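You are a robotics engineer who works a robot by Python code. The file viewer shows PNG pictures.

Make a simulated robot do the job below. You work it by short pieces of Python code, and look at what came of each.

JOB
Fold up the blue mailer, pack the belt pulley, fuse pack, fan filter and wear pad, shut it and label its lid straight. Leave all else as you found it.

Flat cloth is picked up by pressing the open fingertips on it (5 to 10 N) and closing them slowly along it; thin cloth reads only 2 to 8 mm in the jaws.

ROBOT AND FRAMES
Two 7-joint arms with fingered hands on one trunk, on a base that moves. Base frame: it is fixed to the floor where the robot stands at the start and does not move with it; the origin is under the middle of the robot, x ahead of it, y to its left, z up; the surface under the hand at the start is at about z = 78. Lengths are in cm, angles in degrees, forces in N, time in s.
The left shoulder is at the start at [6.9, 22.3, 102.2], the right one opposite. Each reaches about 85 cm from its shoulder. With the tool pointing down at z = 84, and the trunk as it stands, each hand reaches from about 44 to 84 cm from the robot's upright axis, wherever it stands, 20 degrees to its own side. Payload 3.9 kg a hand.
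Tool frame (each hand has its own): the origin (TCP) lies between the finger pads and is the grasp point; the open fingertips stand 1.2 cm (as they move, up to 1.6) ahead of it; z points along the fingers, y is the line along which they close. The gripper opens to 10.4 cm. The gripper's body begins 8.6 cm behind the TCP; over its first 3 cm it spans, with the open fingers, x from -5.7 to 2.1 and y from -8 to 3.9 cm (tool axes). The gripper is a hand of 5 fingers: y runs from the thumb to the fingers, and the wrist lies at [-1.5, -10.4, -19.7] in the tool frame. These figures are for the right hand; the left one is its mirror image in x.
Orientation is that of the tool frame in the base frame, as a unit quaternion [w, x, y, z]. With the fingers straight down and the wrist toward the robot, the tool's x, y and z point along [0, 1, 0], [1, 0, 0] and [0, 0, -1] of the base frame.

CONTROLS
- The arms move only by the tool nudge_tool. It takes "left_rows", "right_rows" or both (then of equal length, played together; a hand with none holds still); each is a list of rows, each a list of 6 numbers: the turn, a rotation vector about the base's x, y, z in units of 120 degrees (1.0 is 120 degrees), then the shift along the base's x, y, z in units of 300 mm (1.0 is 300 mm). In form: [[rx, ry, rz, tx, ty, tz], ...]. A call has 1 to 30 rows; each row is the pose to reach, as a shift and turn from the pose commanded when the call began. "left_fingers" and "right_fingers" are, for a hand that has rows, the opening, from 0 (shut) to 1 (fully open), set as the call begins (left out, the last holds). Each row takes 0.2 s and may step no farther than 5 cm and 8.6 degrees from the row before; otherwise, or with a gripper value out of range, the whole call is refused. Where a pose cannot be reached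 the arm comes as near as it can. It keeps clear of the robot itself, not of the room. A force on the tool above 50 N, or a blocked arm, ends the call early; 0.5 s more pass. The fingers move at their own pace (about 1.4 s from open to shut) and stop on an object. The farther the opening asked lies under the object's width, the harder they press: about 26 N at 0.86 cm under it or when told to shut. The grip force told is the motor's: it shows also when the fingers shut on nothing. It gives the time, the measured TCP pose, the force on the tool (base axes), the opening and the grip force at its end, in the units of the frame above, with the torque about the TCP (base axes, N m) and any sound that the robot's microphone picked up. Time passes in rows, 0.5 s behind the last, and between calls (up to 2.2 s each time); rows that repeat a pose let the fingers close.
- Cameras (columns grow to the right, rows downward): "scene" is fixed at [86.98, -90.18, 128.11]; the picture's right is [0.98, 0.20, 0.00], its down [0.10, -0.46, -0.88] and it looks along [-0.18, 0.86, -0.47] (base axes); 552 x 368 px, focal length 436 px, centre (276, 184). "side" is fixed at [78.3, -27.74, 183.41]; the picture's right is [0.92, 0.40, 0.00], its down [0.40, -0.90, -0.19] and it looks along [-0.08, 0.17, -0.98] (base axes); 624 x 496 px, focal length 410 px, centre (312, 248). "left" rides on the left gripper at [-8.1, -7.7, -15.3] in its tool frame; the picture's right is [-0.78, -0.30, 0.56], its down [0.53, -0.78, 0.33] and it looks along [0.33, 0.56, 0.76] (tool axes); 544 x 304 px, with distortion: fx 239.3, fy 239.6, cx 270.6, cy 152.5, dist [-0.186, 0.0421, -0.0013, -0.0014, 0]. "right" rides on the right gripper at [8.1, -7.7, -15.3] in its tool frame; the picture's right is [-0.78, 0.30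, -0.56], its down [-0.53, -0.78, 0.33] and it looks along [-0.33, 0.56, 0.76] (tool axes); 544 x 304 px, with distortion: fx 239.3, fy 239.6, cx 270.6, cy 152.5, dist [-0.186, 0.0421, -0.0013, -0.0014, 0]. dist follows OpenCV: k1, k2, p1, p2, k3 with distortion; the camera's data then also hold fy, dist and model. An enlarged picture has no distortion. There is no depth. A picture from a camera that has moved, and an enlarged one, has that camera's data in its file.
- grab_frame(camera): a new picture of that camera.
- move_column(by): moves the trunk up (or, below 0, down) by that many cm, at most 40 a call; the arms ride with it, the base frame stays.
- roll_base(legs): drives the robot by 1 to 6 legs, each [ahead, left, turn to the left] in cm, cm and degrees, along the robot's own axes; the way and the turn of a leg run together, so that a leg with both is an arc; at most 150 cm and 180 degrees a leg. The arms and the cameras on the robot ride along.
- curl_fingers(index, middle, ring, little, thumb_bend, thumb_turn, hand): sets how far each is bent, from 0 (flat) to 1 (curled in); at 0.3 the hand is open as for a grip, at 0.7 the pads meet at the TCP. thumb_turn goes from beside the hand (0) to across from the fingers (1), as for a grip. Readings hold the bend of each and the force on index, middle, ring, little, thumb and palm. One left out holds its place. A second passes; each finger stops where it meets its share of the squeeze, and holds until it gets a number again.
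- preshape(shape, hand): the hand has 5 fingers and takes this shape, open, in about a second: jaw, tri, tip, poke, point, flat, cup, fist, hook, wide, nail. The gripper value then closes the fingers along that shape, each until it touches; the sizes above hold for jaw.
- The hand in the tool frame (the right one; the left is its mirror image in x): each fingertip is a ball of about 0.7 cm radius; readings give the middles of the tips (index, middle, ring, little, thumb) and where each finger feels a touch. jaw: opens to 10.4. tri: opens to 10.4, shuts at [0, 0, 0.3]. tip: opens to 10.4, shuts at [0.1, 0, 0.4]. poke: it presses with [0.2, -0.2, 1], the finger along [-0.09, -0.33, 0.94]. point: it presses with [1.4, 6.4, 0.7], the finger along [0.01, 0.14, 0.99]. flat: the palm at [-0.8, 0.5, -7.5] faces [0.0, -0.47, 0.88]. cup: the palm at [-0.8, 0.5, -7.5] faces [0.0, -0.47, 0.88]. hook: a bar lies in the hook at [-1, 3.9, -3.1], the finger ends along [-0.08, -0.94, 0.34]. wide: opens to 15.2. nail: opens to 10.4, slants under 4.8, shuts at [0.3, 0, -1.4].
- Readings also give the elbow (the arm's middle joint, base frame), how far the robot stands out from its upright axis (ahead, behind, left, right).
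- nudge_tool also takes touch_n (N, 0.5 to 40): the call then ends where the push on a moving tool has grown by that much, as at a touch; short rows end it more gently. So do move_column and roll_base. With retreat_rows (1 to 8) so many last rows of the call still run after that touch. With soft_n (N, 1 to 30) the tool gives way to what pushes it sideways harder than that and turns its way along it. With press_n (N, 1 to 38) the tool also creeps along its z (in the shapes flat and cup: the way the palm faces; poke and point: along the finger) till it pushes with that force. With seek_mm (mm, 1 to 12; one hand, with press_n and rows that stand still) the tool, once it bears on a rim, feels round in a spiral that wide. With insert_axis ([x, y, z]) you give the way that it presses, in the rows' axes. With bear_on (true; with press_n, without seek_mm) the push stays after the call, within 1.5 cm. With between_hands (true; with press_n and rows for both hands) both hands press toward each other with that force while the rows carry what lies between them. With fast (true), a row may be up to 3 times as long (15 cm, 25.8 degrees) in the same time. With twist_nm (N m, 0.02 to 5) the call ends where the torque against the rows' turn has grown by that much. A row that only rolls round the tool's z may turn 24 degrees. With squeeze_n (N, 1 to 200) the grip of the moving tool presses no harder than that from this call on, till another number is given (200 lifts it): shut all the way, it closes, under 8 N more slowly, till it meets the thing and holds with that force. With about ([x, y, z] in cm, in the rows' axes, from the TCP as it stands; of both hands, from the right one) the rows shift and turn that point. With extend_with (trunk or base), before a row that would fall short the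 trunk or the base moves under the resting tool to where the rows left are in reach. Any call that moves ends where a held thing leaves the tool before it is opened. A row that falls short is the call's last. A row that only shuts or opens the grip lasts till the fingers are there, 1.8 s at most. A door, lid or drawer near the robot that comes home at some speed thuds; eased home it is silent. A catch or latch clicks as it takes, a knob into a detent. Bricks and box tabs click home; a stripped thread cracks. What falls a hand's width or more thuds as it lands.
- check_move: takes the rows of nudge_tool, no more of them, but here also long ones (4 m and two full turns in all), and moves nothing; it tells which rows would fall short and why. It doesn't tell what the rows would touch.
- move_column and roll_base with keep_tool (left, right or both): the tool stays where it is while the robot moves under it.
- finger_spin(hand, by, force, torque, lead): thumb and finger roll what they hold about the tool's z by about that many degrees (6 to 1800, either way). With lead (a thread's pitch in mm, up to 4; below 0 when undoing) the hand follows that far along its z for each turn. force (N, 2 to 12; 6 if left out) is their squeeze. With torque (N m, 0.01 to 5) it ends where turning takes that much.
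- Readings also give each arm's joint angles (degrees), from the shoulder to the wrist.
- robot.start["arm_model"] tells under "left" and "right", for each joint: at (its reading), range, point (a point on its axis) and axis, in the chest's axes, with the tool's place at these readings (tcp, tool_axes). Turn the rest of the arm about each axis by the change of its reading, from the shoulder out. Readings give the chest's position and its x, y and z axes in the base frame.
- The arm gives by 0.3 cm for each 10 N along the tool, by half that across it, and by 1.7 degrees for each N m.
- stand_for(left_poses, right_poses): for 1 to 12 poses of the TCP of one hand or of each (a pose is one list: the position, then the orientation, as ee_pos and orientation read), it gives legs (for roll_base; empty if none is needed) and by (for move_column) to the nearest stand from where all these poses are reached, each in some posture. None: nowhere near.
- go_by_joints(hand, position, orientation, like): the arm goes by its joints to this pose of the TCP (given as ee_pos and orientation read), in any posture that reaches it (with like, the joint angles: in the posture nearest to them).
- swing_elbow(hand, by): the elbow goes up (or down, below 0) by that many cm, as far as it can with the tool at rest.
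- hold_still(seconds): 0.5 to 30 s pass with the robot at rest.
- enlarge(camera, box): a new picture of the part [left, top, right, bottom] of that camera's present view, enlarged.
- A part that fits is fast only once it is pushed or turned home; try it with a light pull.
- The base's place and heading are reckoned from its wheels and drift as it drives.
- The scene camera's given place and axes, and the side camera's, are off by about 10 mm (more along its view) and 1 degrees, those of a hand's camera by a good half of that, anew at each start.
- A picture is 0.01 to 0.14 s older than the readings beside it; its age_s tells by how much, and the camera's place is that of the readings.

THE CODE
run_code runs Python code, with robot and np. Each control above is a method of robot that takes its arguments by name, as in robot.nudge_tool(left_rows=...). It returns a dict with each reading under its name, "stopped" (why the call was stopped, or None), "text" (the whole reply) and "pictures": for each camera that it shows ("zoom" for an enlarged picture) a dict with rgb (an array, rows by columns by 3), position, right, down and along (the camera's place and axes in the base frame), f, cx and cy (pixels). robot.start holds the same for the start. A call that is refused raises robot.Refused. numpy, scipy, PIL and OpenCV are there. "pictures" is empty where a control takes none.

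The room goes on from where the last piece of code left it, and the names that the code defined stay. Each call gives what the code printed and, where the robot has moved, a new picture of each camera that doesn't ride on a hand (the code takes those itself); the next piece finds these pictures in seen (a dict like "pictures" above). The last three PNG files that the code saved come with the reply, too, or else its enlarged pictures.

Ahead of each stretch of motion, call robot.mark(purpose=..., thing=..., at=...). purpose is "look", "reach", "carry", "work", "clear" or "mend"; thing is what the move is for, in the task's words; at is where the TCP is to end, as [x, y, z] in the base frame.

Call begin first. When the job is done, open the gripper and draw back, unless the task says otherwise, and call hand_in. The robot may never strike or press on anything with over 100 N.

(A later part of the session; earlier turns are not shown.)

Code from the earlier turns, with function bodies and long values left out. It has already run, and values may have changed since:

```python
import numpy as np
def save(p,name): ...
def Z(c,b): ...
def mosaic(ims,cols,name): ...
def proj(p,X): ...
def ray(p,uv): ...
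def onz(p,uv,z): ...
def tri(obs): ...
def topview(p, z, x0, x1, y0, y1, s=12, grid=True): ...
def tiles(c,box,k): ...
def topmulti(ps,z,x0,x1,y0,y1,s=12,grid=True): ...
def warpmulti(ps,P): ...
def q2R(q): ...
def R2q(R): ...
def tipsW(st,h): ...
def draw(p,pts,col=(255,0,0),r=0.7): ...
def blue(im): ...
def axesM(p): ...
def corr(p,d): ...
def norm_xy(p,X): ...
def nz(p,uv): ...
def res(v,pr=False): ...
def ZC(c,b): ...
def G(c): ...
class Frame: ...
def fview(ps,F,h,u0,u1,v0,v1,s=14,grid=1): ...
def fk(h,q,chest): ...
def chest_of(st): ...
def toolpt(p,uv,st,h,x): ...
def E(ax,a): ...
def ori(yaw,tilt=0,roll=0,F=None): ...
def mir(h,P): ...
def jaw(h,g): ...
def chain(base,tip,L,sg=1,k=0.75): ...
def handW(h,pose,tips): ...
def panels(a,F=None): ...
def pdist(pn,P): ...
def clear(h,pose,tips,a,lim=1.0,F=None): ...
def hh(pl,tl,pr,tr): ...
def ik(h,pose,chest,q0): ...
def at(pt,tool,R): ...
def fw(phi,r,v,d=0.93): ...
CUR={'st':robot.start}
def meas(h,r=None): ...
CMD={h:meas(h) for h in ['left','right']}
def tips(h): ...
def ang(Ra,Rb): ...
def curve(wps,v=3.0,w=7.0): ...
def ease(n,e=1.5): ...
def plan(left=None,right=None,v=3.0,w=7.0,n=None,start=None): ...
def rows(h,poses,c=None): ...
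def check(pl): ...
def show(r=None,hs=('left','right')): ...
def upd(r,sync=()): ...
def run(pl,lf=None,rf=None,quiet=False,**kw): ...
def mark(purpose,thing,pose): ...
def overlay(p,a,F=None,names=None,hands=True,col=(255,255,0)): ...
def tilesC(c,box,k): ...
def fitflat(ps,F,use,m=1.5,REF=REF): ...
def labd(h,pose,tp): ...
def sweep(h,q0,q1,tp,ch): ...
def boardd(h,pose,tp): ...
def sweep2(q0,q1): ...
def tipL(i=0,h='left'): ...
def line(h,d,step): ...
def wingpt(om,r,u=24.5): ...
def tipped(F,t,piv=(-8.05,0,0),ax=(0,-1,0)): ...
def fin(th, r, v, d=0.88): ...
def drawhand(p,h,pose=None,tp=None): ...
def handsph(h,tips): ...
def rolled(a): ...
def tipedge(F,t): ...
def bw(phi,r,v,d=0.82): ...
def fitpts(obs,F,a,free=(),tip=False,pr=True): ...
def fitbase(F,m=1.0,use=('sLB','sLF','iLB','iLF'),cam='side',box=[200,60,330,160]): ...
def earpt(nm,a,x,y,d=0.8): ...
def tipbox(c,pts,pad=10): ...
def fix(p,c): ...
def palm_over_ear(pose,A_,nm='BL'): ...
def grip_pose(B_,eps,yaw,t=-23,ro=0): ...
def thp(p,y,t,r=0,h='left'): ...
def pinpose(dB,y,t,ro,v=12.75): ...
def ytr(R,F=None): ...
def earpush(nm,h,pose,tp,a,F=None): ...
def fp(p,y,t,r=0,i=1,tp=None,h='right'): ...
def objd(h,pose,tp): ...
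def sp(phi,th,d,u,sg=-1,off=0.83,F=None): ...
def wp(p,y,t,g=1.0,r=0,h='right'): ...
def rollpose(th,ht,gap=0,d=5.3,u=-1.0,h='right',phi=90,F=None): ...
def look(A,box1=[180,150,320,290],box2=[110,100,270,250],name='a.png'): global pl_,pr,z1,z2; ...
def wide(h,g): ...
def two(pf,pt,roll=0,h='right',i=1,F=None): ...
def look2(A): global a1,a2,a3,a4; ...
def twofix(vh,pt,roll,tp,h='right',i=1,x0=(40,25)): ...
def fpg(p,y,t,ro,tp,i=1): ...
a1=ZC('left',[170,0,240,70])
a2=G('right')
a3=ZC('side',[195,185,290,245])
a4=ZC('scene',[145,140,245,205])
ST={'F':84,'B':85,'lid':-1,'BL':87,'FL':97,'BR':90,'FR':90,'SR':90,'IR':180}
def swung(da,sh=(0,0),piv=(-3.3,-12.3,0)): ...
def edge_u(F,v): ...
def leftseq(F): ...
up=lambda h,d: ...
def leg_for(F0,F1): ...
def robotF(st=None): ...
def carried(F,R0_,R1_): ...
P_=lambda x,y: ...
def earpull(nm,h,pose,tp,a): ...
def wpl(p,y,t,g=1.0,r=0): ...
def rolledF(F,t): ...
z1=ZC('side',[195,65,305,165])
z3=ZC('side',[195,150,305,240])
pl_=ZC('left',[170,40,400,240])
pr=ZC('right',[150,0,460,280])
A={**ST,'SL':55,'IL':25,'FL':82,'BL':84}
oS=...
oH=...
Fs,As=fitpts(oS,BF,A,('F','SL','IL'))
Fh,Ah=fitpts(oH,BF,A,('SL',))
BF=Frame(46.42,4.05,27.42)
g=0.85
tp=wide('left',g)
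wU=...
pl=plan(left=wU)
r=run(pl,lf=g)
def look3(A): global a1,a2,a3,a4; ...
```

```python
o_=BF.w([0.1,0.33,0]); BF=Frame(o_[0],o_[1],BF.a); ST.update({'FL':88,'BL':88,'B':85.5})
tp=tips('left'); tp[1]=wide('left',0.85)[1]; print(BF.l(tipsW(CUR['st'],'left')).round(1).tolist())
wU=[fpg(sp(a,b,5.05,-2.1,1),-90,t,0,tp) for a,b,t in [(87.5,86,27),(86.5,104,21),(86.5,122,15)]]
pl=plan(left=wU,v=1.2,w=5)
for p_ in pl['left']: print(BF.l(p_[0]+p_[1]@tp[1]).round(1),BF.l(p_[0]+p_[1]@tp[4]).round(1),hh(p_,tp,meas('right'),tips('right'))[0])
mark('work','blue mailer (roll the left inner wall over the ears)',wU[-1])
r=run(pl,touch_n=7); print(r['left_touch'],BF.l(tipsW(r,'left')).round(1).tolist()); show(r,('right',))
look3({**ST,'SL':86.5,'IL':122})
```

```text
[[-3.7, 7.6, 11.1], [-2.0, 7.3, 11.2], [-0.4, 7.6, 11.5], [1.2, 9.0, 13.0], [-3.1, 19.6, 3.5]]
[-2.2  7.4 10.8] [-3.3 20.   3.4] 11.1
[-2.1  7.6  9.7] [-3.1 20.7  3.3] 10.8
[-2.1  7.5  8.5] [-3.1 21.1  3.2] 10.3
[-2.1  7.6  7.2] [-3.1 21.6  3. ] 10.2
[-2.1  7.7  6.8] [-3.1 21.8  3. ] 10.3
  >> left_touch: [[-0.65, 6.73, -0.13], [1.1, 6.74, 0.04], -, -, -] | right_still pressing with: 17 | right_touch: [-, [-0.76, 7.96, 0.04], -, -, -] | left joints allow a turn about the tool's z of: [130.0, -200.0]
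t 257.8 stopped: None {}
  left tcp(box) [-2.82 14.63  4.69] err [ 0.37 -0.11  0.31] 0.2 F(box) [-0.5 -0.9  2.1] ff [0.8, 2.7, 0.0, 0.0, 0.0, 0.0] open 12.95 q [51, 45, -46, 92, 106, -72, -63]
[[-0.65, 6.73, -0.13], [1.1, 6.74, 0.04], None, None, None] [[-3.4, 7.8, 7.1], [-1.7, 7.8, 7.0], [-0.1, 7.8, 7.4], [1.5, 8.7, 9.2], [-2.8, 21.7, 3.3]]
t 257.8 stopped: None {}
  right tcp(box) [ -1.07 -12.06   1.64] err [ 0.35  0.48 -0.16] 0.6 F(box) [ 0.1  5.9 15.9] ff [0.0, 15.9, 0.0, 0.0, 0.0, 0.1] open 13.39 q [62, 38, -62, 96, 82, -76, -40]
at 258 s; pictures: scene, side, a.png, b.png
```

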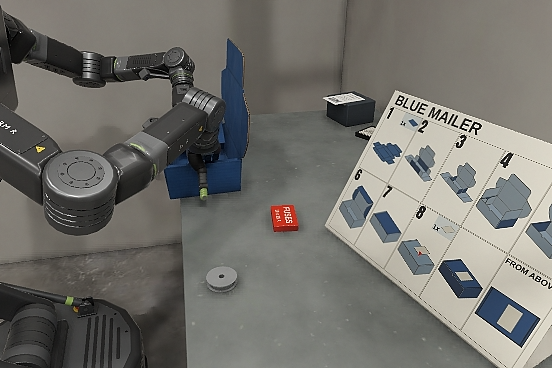

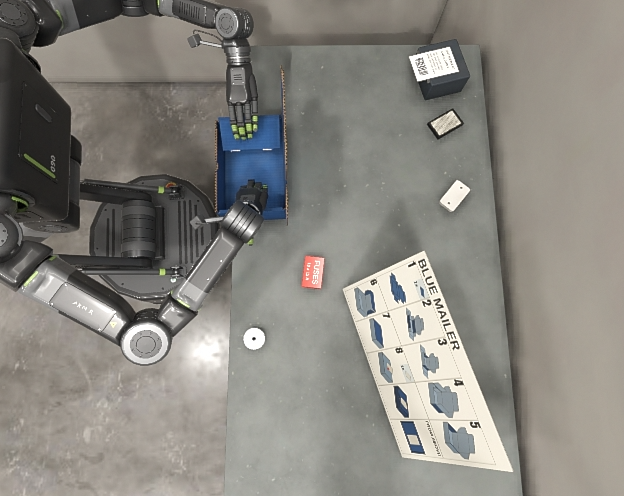

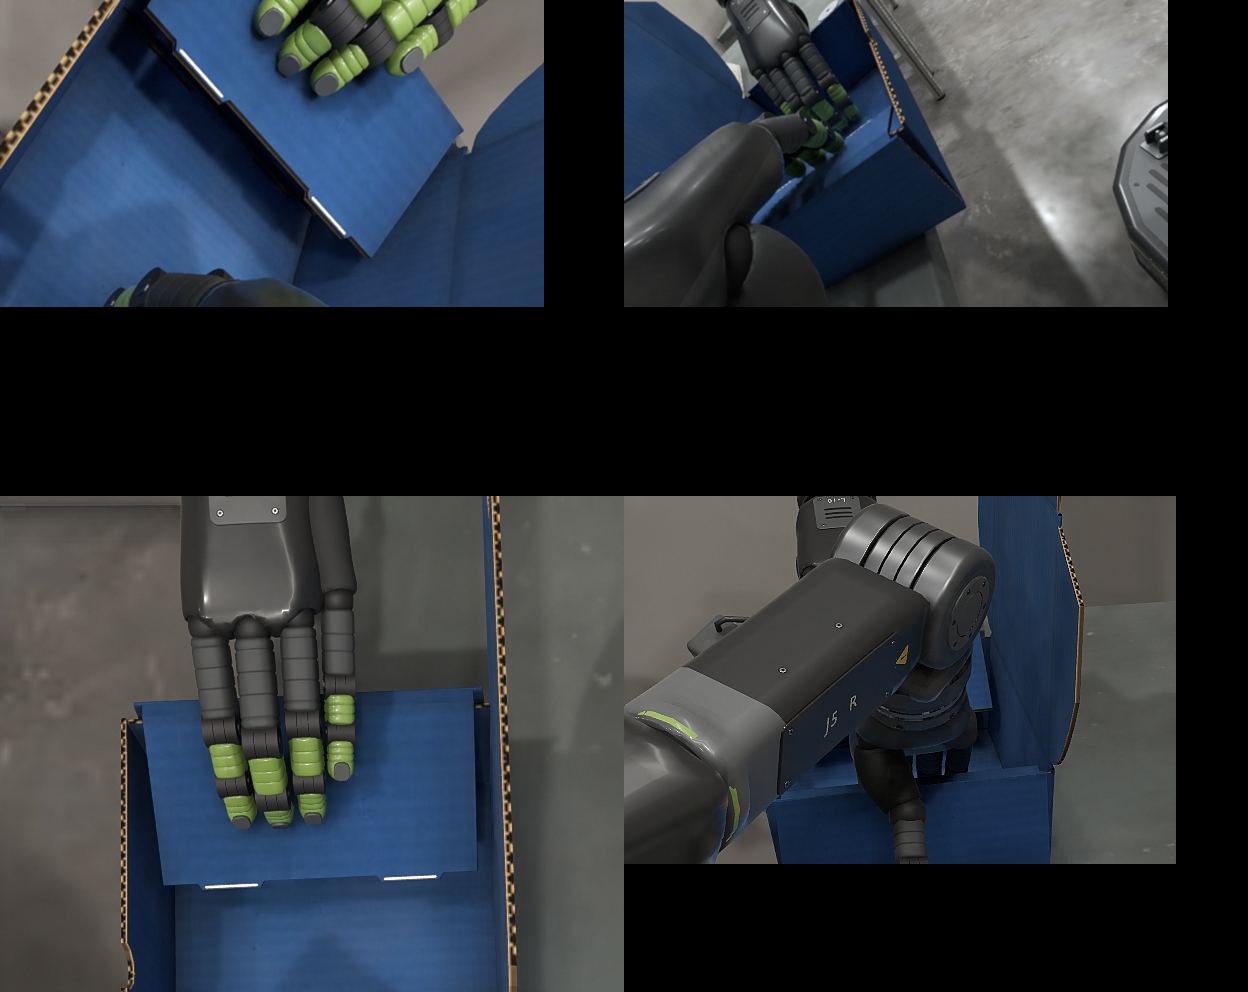

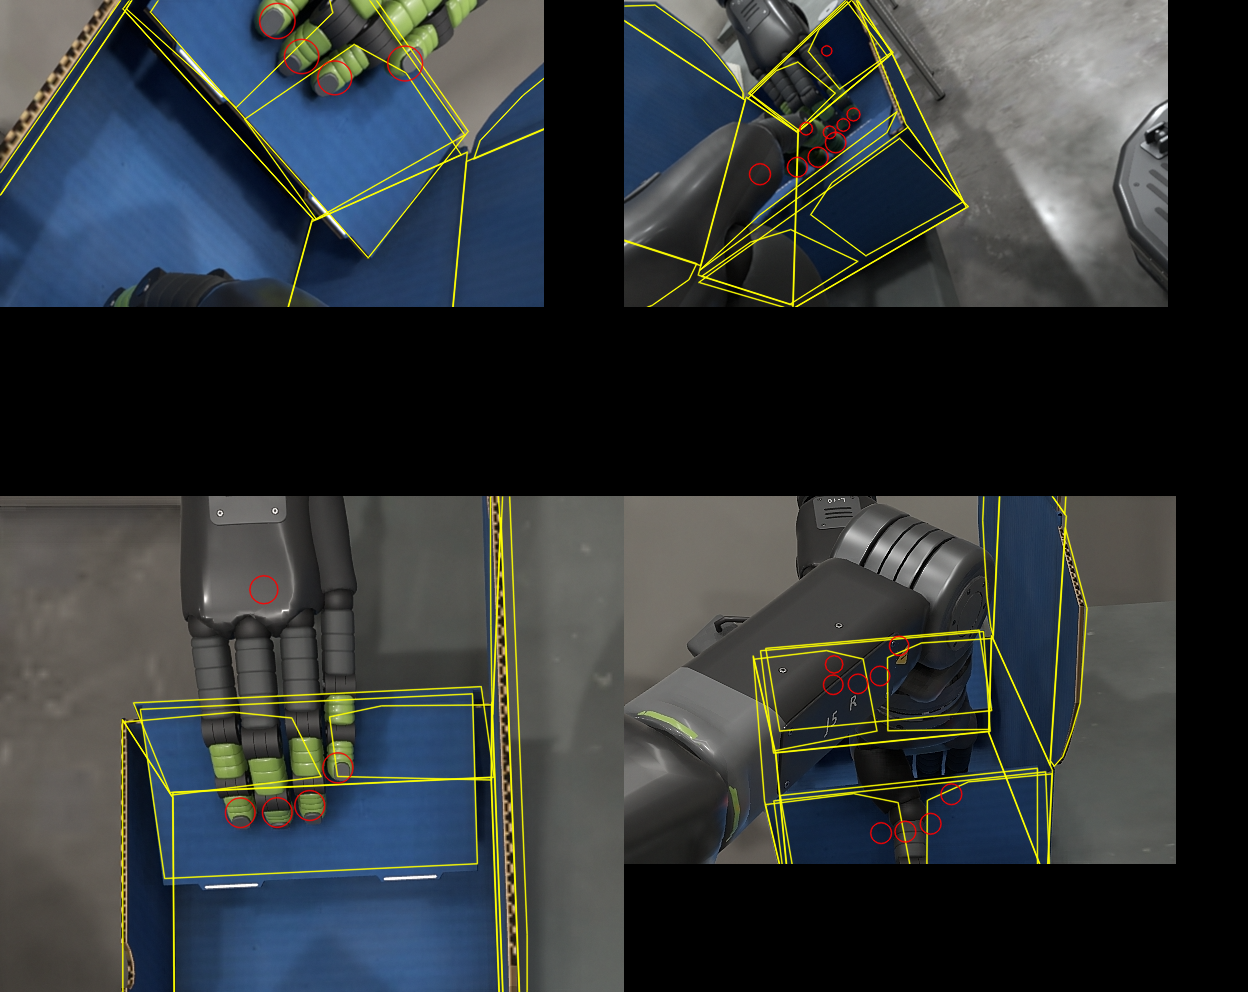

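```python
mark('work','blue mailer (roll the left inner wall down against the ears)',rollpose(178,3.0,u=-2.2,h='left')[0])
for th,ht,gap in [(126,3.6,3.3),(138,3.7,0.3)]:
    p_,g,t=rollpose(th,ht,gap,d=5.2,u=-2.2,phi=87.5,h='left'); print(th,round(g,2),round(t))
    f_=curve([CMD['left'],p_])[0]
    r=run({'left':[f_(s) for s in (0.55,1)]},lf=g,squeeze_n=10); print(r['left_touch'],BF.l(tipsW(r,'left')).round(1).tolist())
    if np.linalg.norm(r['left_wrist_force'])>8 or r['stopped']: break
show(r,('right',))
look3({**ST,'SL':88,'IL':136})
```

```text
126 0.54 16
  >> left_touch: [[-0.54, 6.13, 0.43], [1.07, 6.28, 0.37], -, -, -] | right_still pressing with: 17 | right_touch: [-, [-0.8, 7.66, 0.29], -, -, -] | left joints allow a turn about the tool's z of: [130.0, -200.0]
t 259.5 stopped: None {}
  left tcp(box) [-3.1  12.15  5.52] err [ 0.19 -0.17  0.  ] 0.2 F(box) [ 0.6 -0.2  1.9] ff [1.1, 0.5, 0.1, 0.0, 0.1, 0.0] open 10.89 q [52, 43, -48, 94, 105, -70, -60]
[[-0.54, 6.13, 0.43], [1.07, 6.28, 0.37], None, None, None] [[-3.7, 6.0, 7.4], [-2.1, 6.0, 7.5], [-0.4, 5.8, 7.8], [1.3, 6.9, 9.3], [-3.1, 15.9, 3.8]]
138 0.29 15
  >> left_touch: [-, [1.11, 5.98, 0.6], -, -, -] | right_still pressing with: 17 | right_touch: [-, [-0.66, 7.55, 0.16], -, -, -] | left joints allow a turn about the tool's z of: [140.0, -190.0]
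t 260.6 stopped: None {}
  left tcp(box) [-3.07 11.05  5.33] err [ 0.22 -0.11  0.02] 0.4 F(box) [-0.3  0.9  1.3] ff [0.2, 1.1, 0.0, 0.0, 0.0, 0.0] open 10.4 q [53, 42, -49, 94, 103, -70, -58]
[None, [1.11, 5.98, 0.6], None, None, None] [[-3.7, 5.0, 7.1], [-1.9, 5.0, 7.0], [-0.4, 4.6, 7.7], [1.3, 6.1, 8.8], [-3.2, 15.3, 3.7]]
t 260.6 stopped: None {}
  right tcp(box) [ -1.3  -12.08   1.61] err [ 0.12  0.47 -0.19] 0.7 F(box) [ 0.6  3.5 17.5] ff [0.0, 17.8, 0.0, 0.1, 0.0, 0.0] open 13.27 q [62, 38, -61, 96, 82, -76, -41]
at 261 s; pictures: scene, side, a.png, b.png
```

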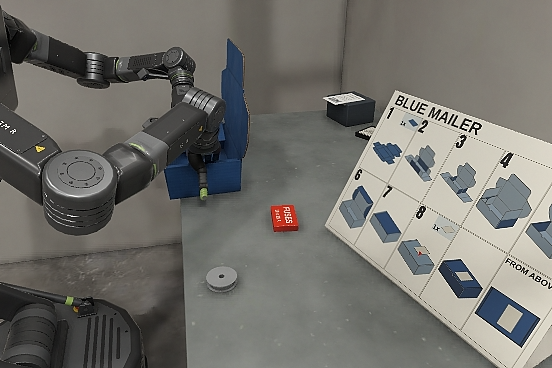

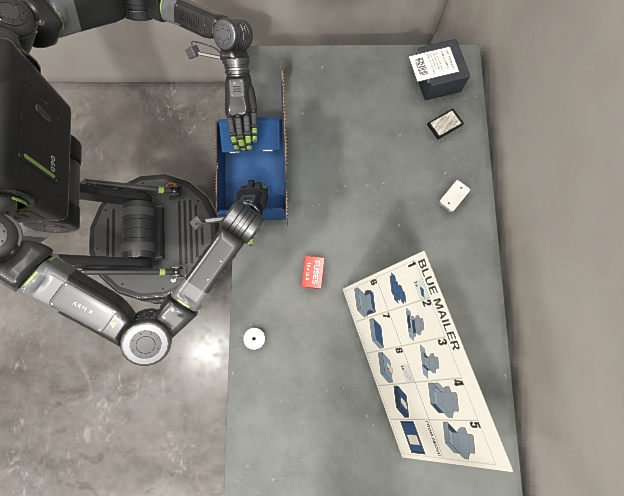

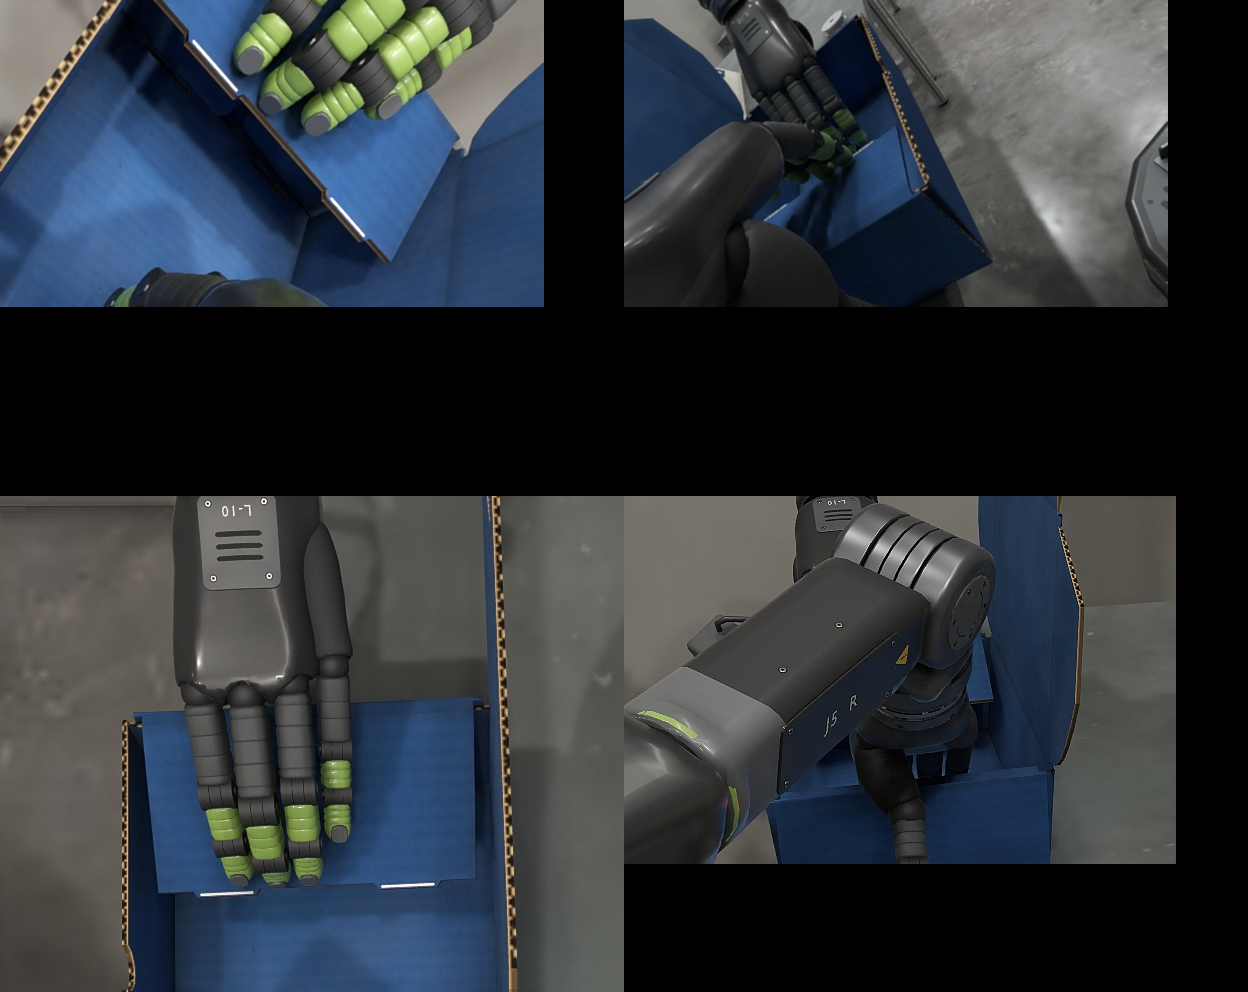

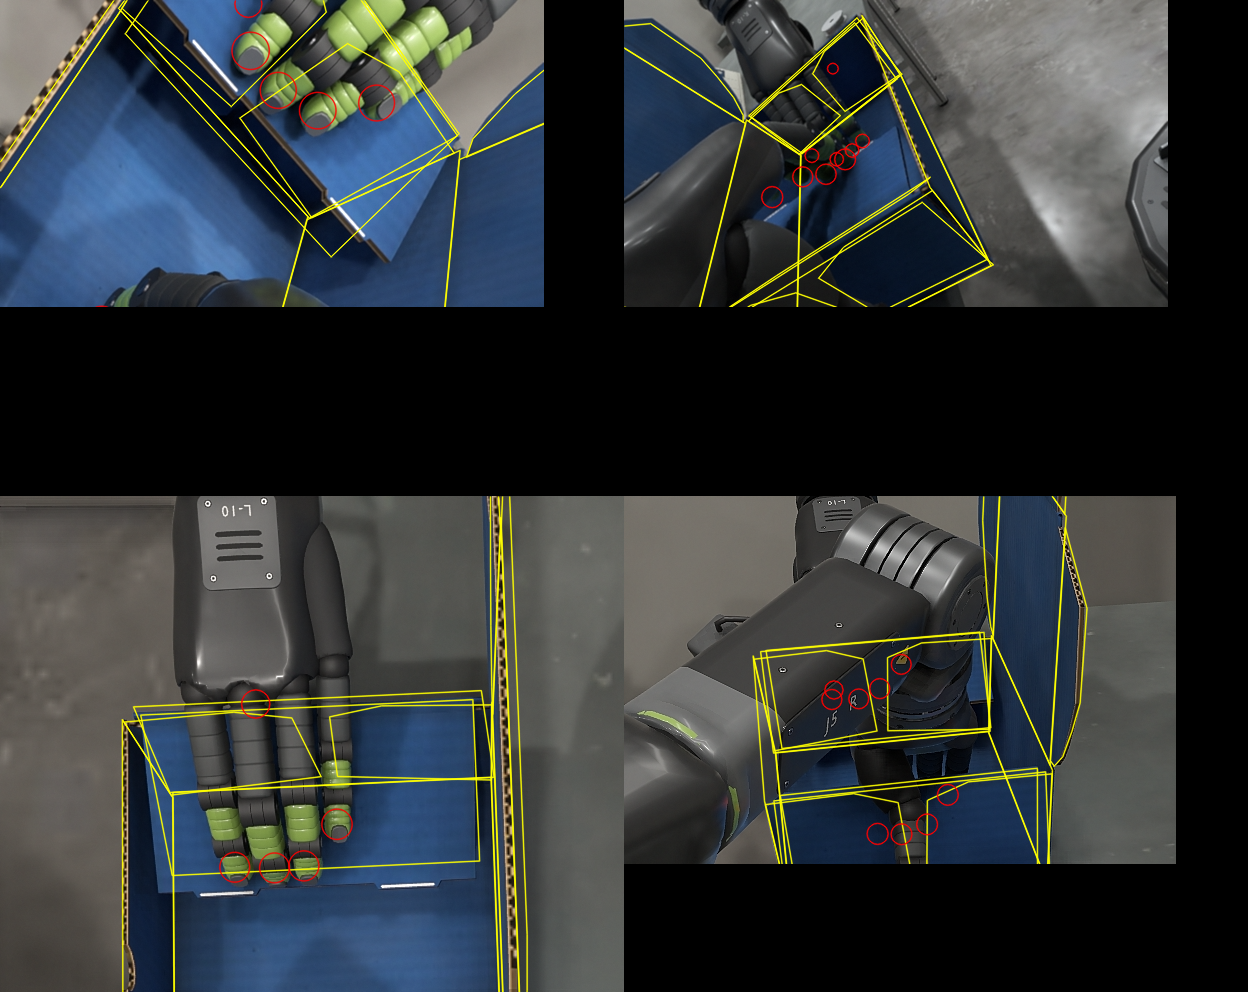

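```python
print(CUR['st']['left_fingertips'],CUR['st']['left_bend'],CUR['st']['left_finger_force'])
p_=(BF.w([-3.3,12.3,3.7]),ori(-90,15,0)); f_=curve([CMD['left'],p_])[0]
tp=tips('left'); print(BF.l(p_[0]+tp@p_[1].T).round(1).tolist())
r=run({'left':[f_(s) for s in (0.3,0.65,0.9,1,1,1,1)]},lf=0.0,squeeze_n=16); print(r['left_touch'],r['left_fingertips'],BF.l(tipsW(r,'left')).round(1).tolist(),r['left_finger_force'])
show(r,('right',))
look3({**ST,'SL':88,'IL':150})
```

```text
[[-0.67, 6.26, -0.06], [1.17, 6.31, 0.06], [2.66, 6.84, -0.58], [4.39, 5.71, -2.01], [-0.1, -4.5, 0.48]] [0.29, 0.28, 0.24, 0.29, 0.35, 0.98] 4.8
[[-4.0, 6.3, 5.4], [-2.1, 6.2, 5.3], [-0.6, 5.8, 6.0], [1.1, 7.3, 7.1], [-3.4, 16.5, 2.1]]
  >> left_mean force: [1.19, -1.63, 1.77] | left_touch: [[-0.6, 5.92, 0.41], [1.16, 5.97, 0.49], -, -, -] | right_mean force: [-0.85, 1.44, 17.53] | right_still pressing with: 17 | right_touch: [-, [-0.81, 7.77, 0.18], -, -, -] | left joints allow a turn about the tool's z of: [130.0, -200.0]
t 265.0 stopped: None {}
  left tcp(box) [-3.2  12.17  3.91] err [ 0.1  -0.13  0.21] 0.5 F(box) [ 0.3 -1.2  1.8] ff [0.9, 1.2, 0.0, 0.0, 0.0, 0.0] open 10.24 q [51, 43, -49, 93, 104, -70, -61]
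[[-0.6, 5.92, 0.41], [1.16, 5.97, 0.49], None, None, None] [[-0.67, 6.26, -0.06], [1.12, 6.33, 0.07], [2.66, 6.84, -0.58], [4.29, 5.69, -2.0], [-0.1, -4.5, 0.48]] [[-3.8, 6.1, 5.6], [-2.1, 6.1, 5.5], [-0.5, 5.7, 6.3], [1.1, 7.2, 7.3], [-3.3, 16.4, 2.3]] 5.1
t 265.0 stopped: None {}
  right tcp(box) [ -1.21 -12.27   1.69] err [ 0.21  0.27 -0.11] 0.6 F(box) [-0.3  0.8 18.4] ff [0.0, 18.5, 0.0, 0.0, 0.1, 0.0] open 13.26 q [62, 38, -61, 96, 82, -76, -41]
at 266 s; pictures: scene, side, a.png, b.png
```

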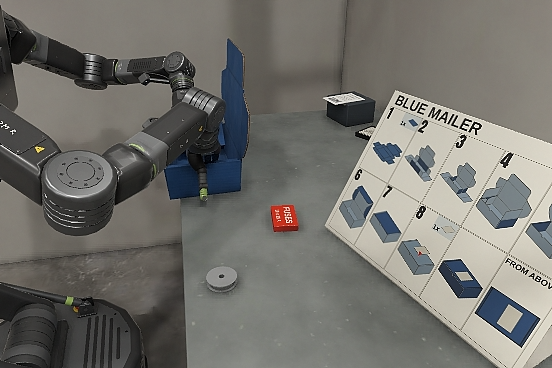

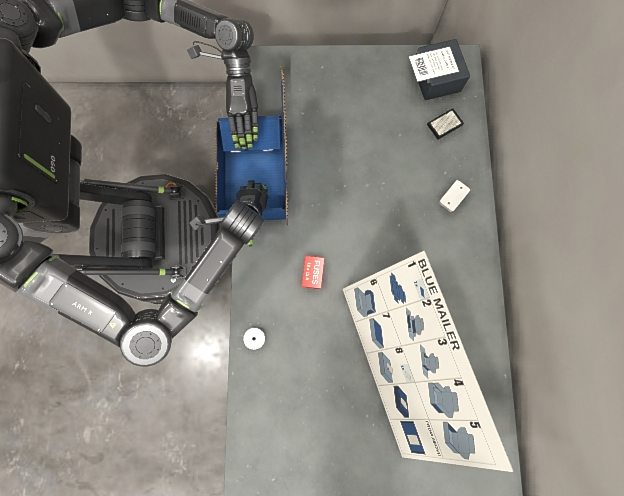

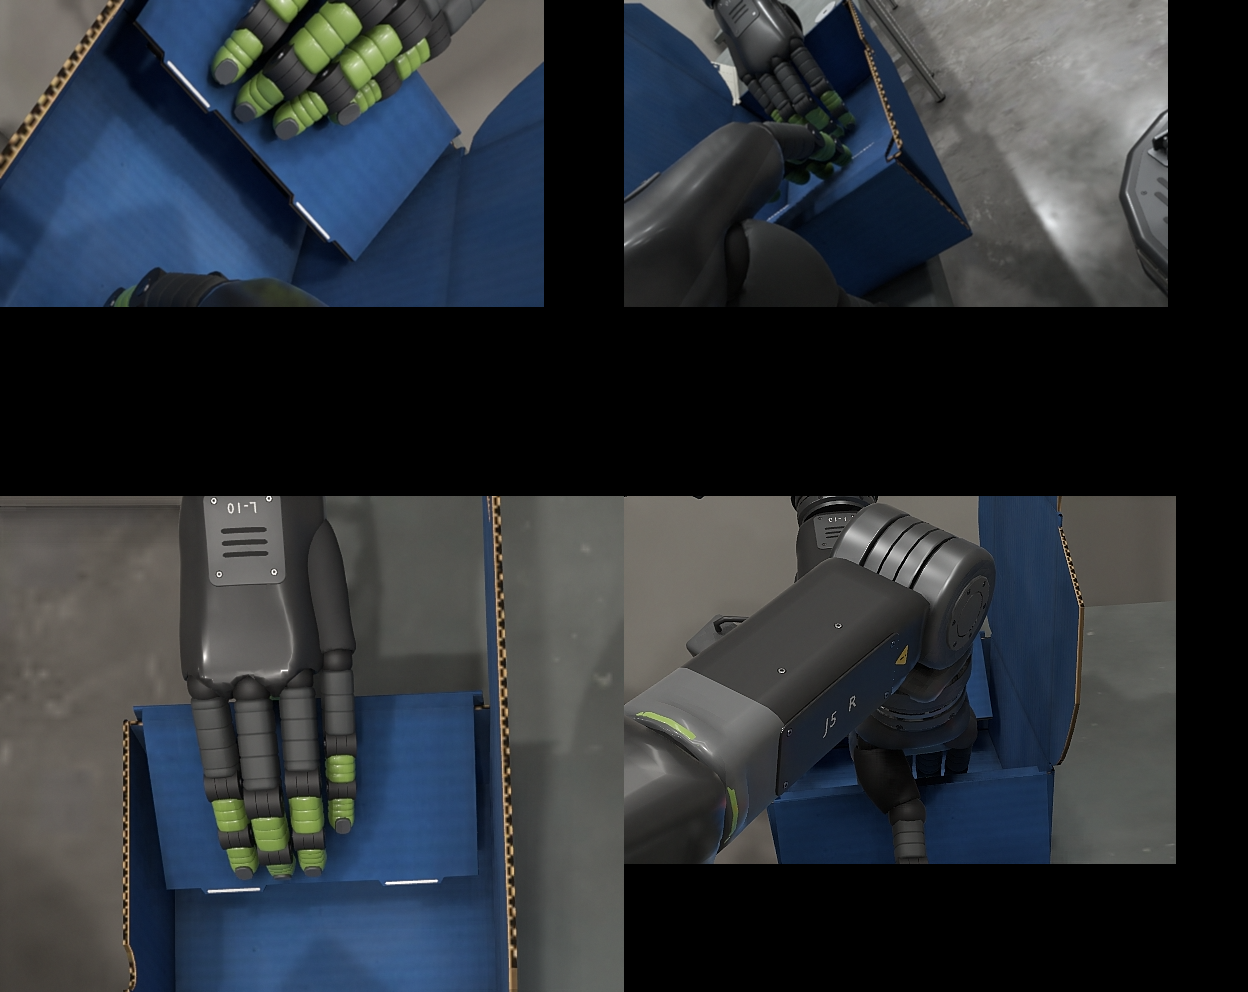

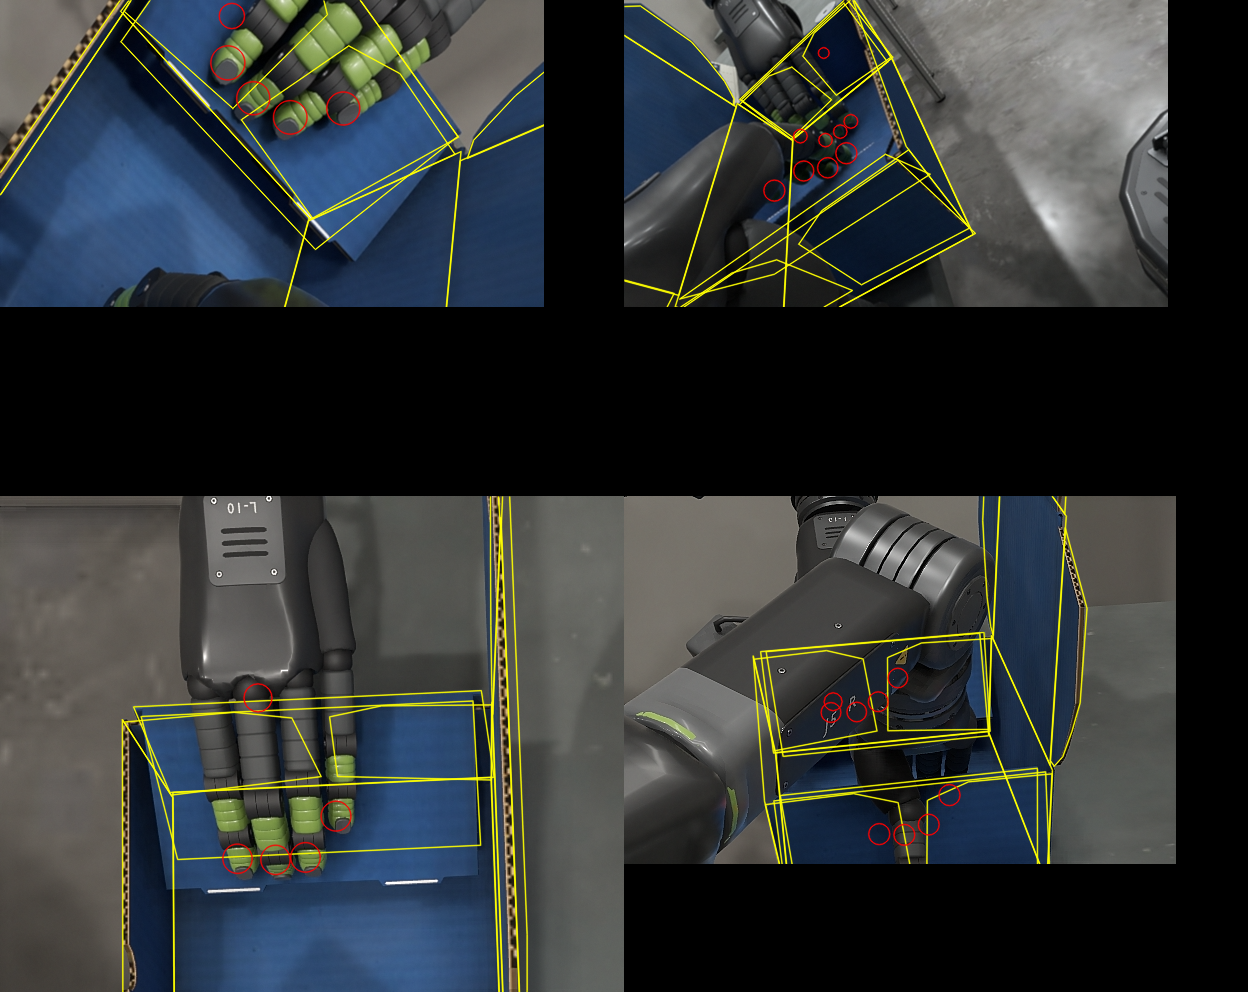

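```python
r=upd(robot.curl_fingers(hand='left',index=0.68,middle=0.68,ring=0.68,little=0.6,thumb_bend=0.67)); print(r['left_bend'],r['left_touch'],r['left_fingertips'],BF.l(tipsW(r,'left')).round(1).tolist(),r['left_finger_force'])
show(r)
look3({**ST,'SL':90,'IL':170})
```

```text
>> left_mean force: [1.29, -1.88, 1.11] | left_touch: [-, -, [3.24, 3.53, 0.46], [4.67, 2.87, -1.03], [-0.36, -0.64, 0.48]] | right_mean force: [-0.82, 3.08, 16.35] | right_still pressing with: 17 | right_touch: [-, [-0.82, 7.74, 0.17], -, -, -]
[0.38, 0.35, 0.44, 0.51, 0.67, 0.99] [None, None, [3.24, 3.53, 0.46], [4.67, 2.87, -1.03], [-0.36, -0.64, 0.48]] [[-0.59, 4.95, 0.49], [1.09, 5.2, 0.41], [3.12, 4.06, 0.14], [4.66, 3.33, -1.14], [-0.42, -1.29, 0.32]] [[-3.7, 7.2, 4.5], [-2.0, 7.0, 4.6], [0.0, 8.2, 4.6], [1.6, 9.2, 5.6], [-3.5, 13.3, 3.0]] 3.0
t 268.9 stopped: None {}
  left tcp(box) [-3.1  12.14  3.65] err [ 0.2  -0.16 -0.05] 0.2 F(box) [ 0.  -1.9  0.5] ff [0.0, 0.0, 1.3, 2.4, 2.1, 0.1] open 4.75 q [51, 43, -49, 93, 104, -70, -62]
  right tcp(box) [ -1.2  -12.27   1.68] err [ 0.22  0.27 -0.12] 0.6 F(box) [ 0.6  3.4 17.1] ff [0.0, 16.7, 0.1, 0.0, 0.0, 0.1] open 13.26 q [62, 38, -61, 96, 82, -76, -40]
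at 270 s; pictures: scene, side, a.png, b.png
```

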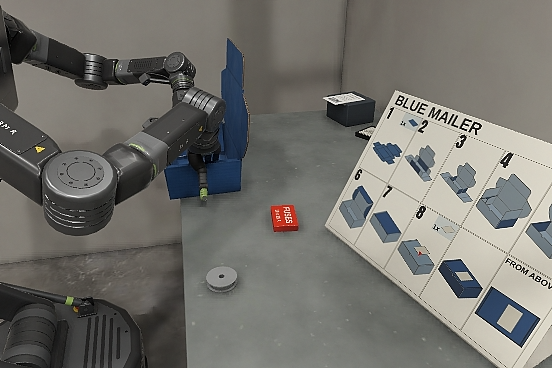

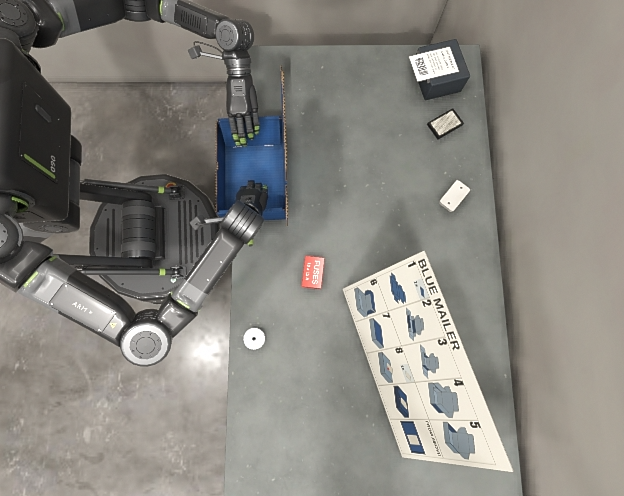

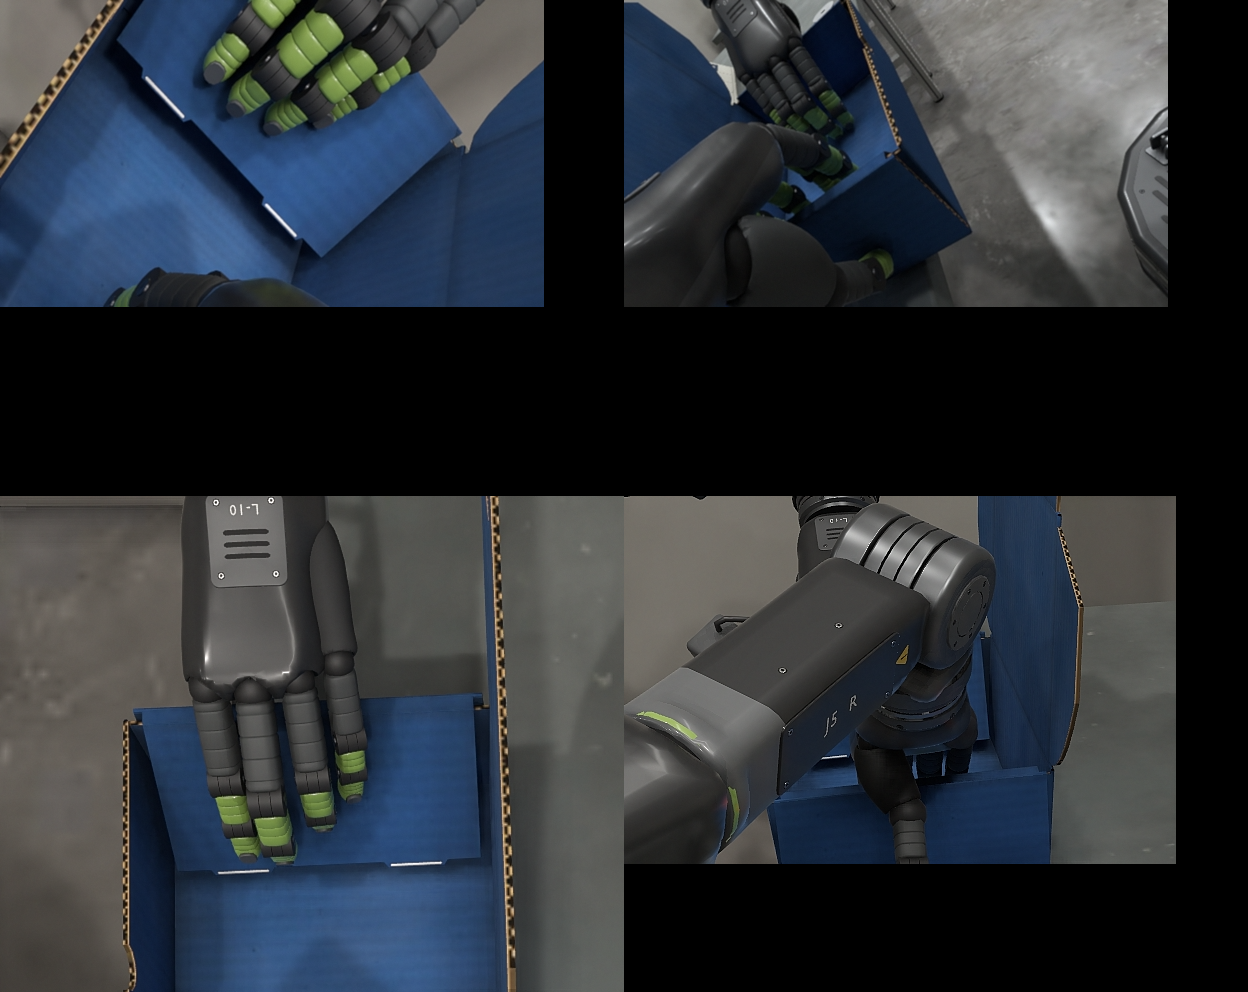

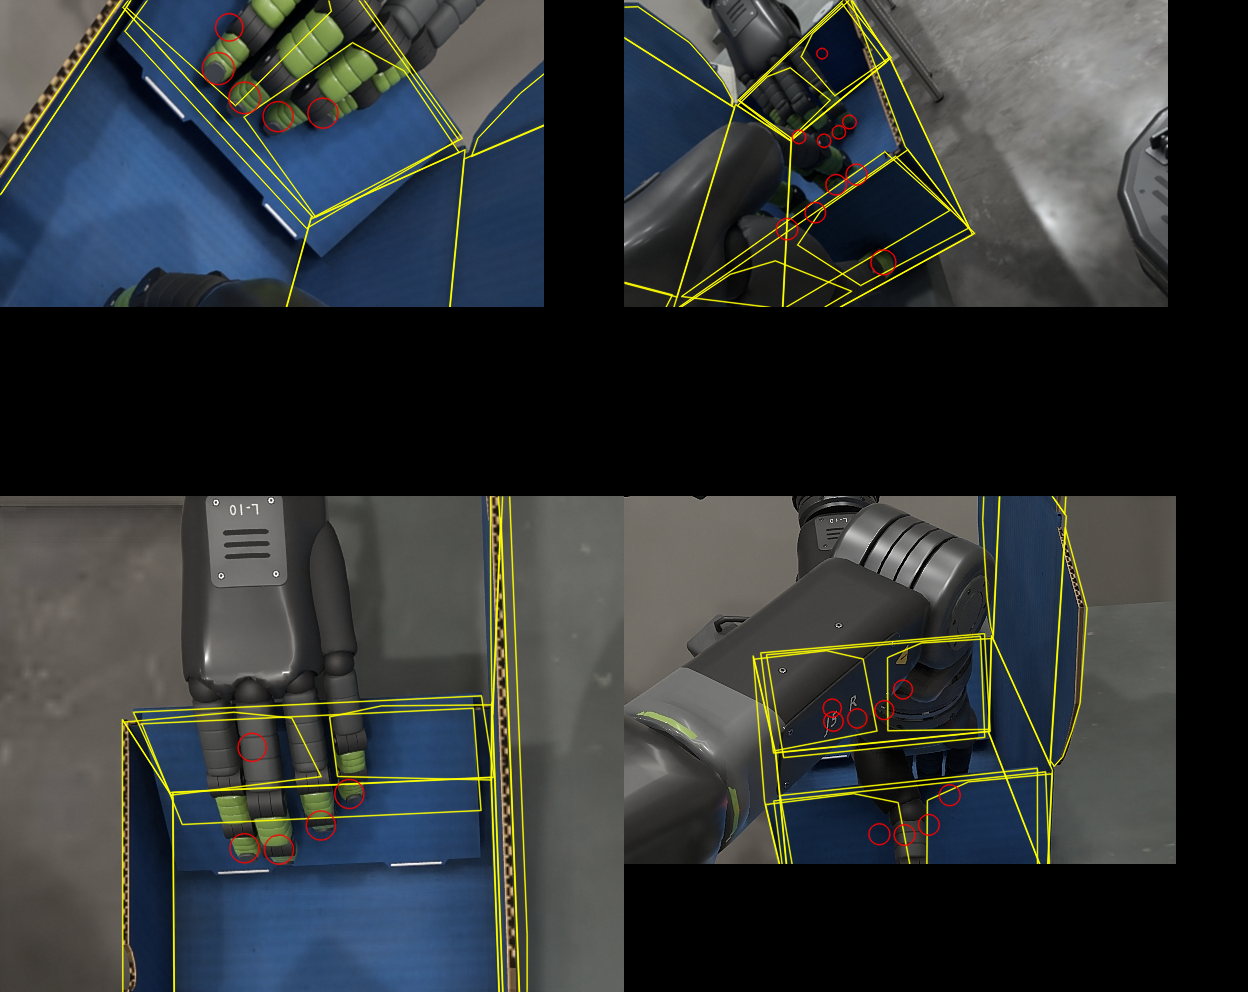

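```python
p_=(BF.w([-3.3,12.5,3.5]),ori(-90,3,0)); f_=curve([CMD['left'],p_])[0]
r=run({'left':[f_(s) for s in (0.2,0.45,0.7,0.9,1,1,1,1)]},lf=0.0,squeeze_n=30); print(r['left_touch'],r['left_fingertips'],BF.l(tipsW(r,'left')).round(1).tolist(),r['left_finger_force'],r['left_shape'])
show(r,('right',))
look3({**ST,'SL':90,'IL':178})
```

```text
>> left_mean force: [-0.25, 0.16, -0.28] | left_touch: [[-0.56, 1.26, 0.22], [1.05, 1.21, 0.2], -, -, [-0.16, 0.36, -0.21]] | right_mean force: [-1.0, 2.49, 17.17] | right_still pressing with: 17 | right_touch: [-, [-0.78, 7.25, 0.29], -, -, -] | left joints allow a turn about the tool's z of: [140.0, -190.0]
t 272.4 stopped: None {}
  left tcp(box) [-3.09 12.44  3.49] err [ 0.21 -0.06 -0.01] 0.2 F(box) [-1.1  2.4 -3.5] ff [8.8, 1.8, 0.0, 0.0, 12.9, 0.1] open 2.22 q [57, 41, -54, 96, 93, -74, -51]
[[-0.56, 1.26, 0.22], [1.05, 1.21, 0.2], None, None, [-0.16, 0.36, -0.21]] [[-0.68, 1.67, 0.19], [1.07, 1.84, 0.16], [2.74, 1.87, -0.1], [4.34, 2.47, -1.25], [-0.16, -0.21, -0.22]] [[-3.8, 10.8, 3.4], [-2.0, 10.6, 3.4], [-0.4, 10.6, 3.7], [1.2, 10.0, 4.9], [-3.3, 12.7, 3.7]] 26.3 wide
t 272.4 stopped: None {}
  right tcp(box) [ -1.18 -12.24   1.69] err [ 0.25  0.3  -0.11] 0.6 F(box) [ 0.3  1.7 17.6] ff [0.1, 18.2, 0.0, 0.1, 0.0, 0.1] open 13.34 q [62, 38, -61, 96, 82, -76, -41]
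at 272 s; pictures: scene, side, a.png, b.png
```

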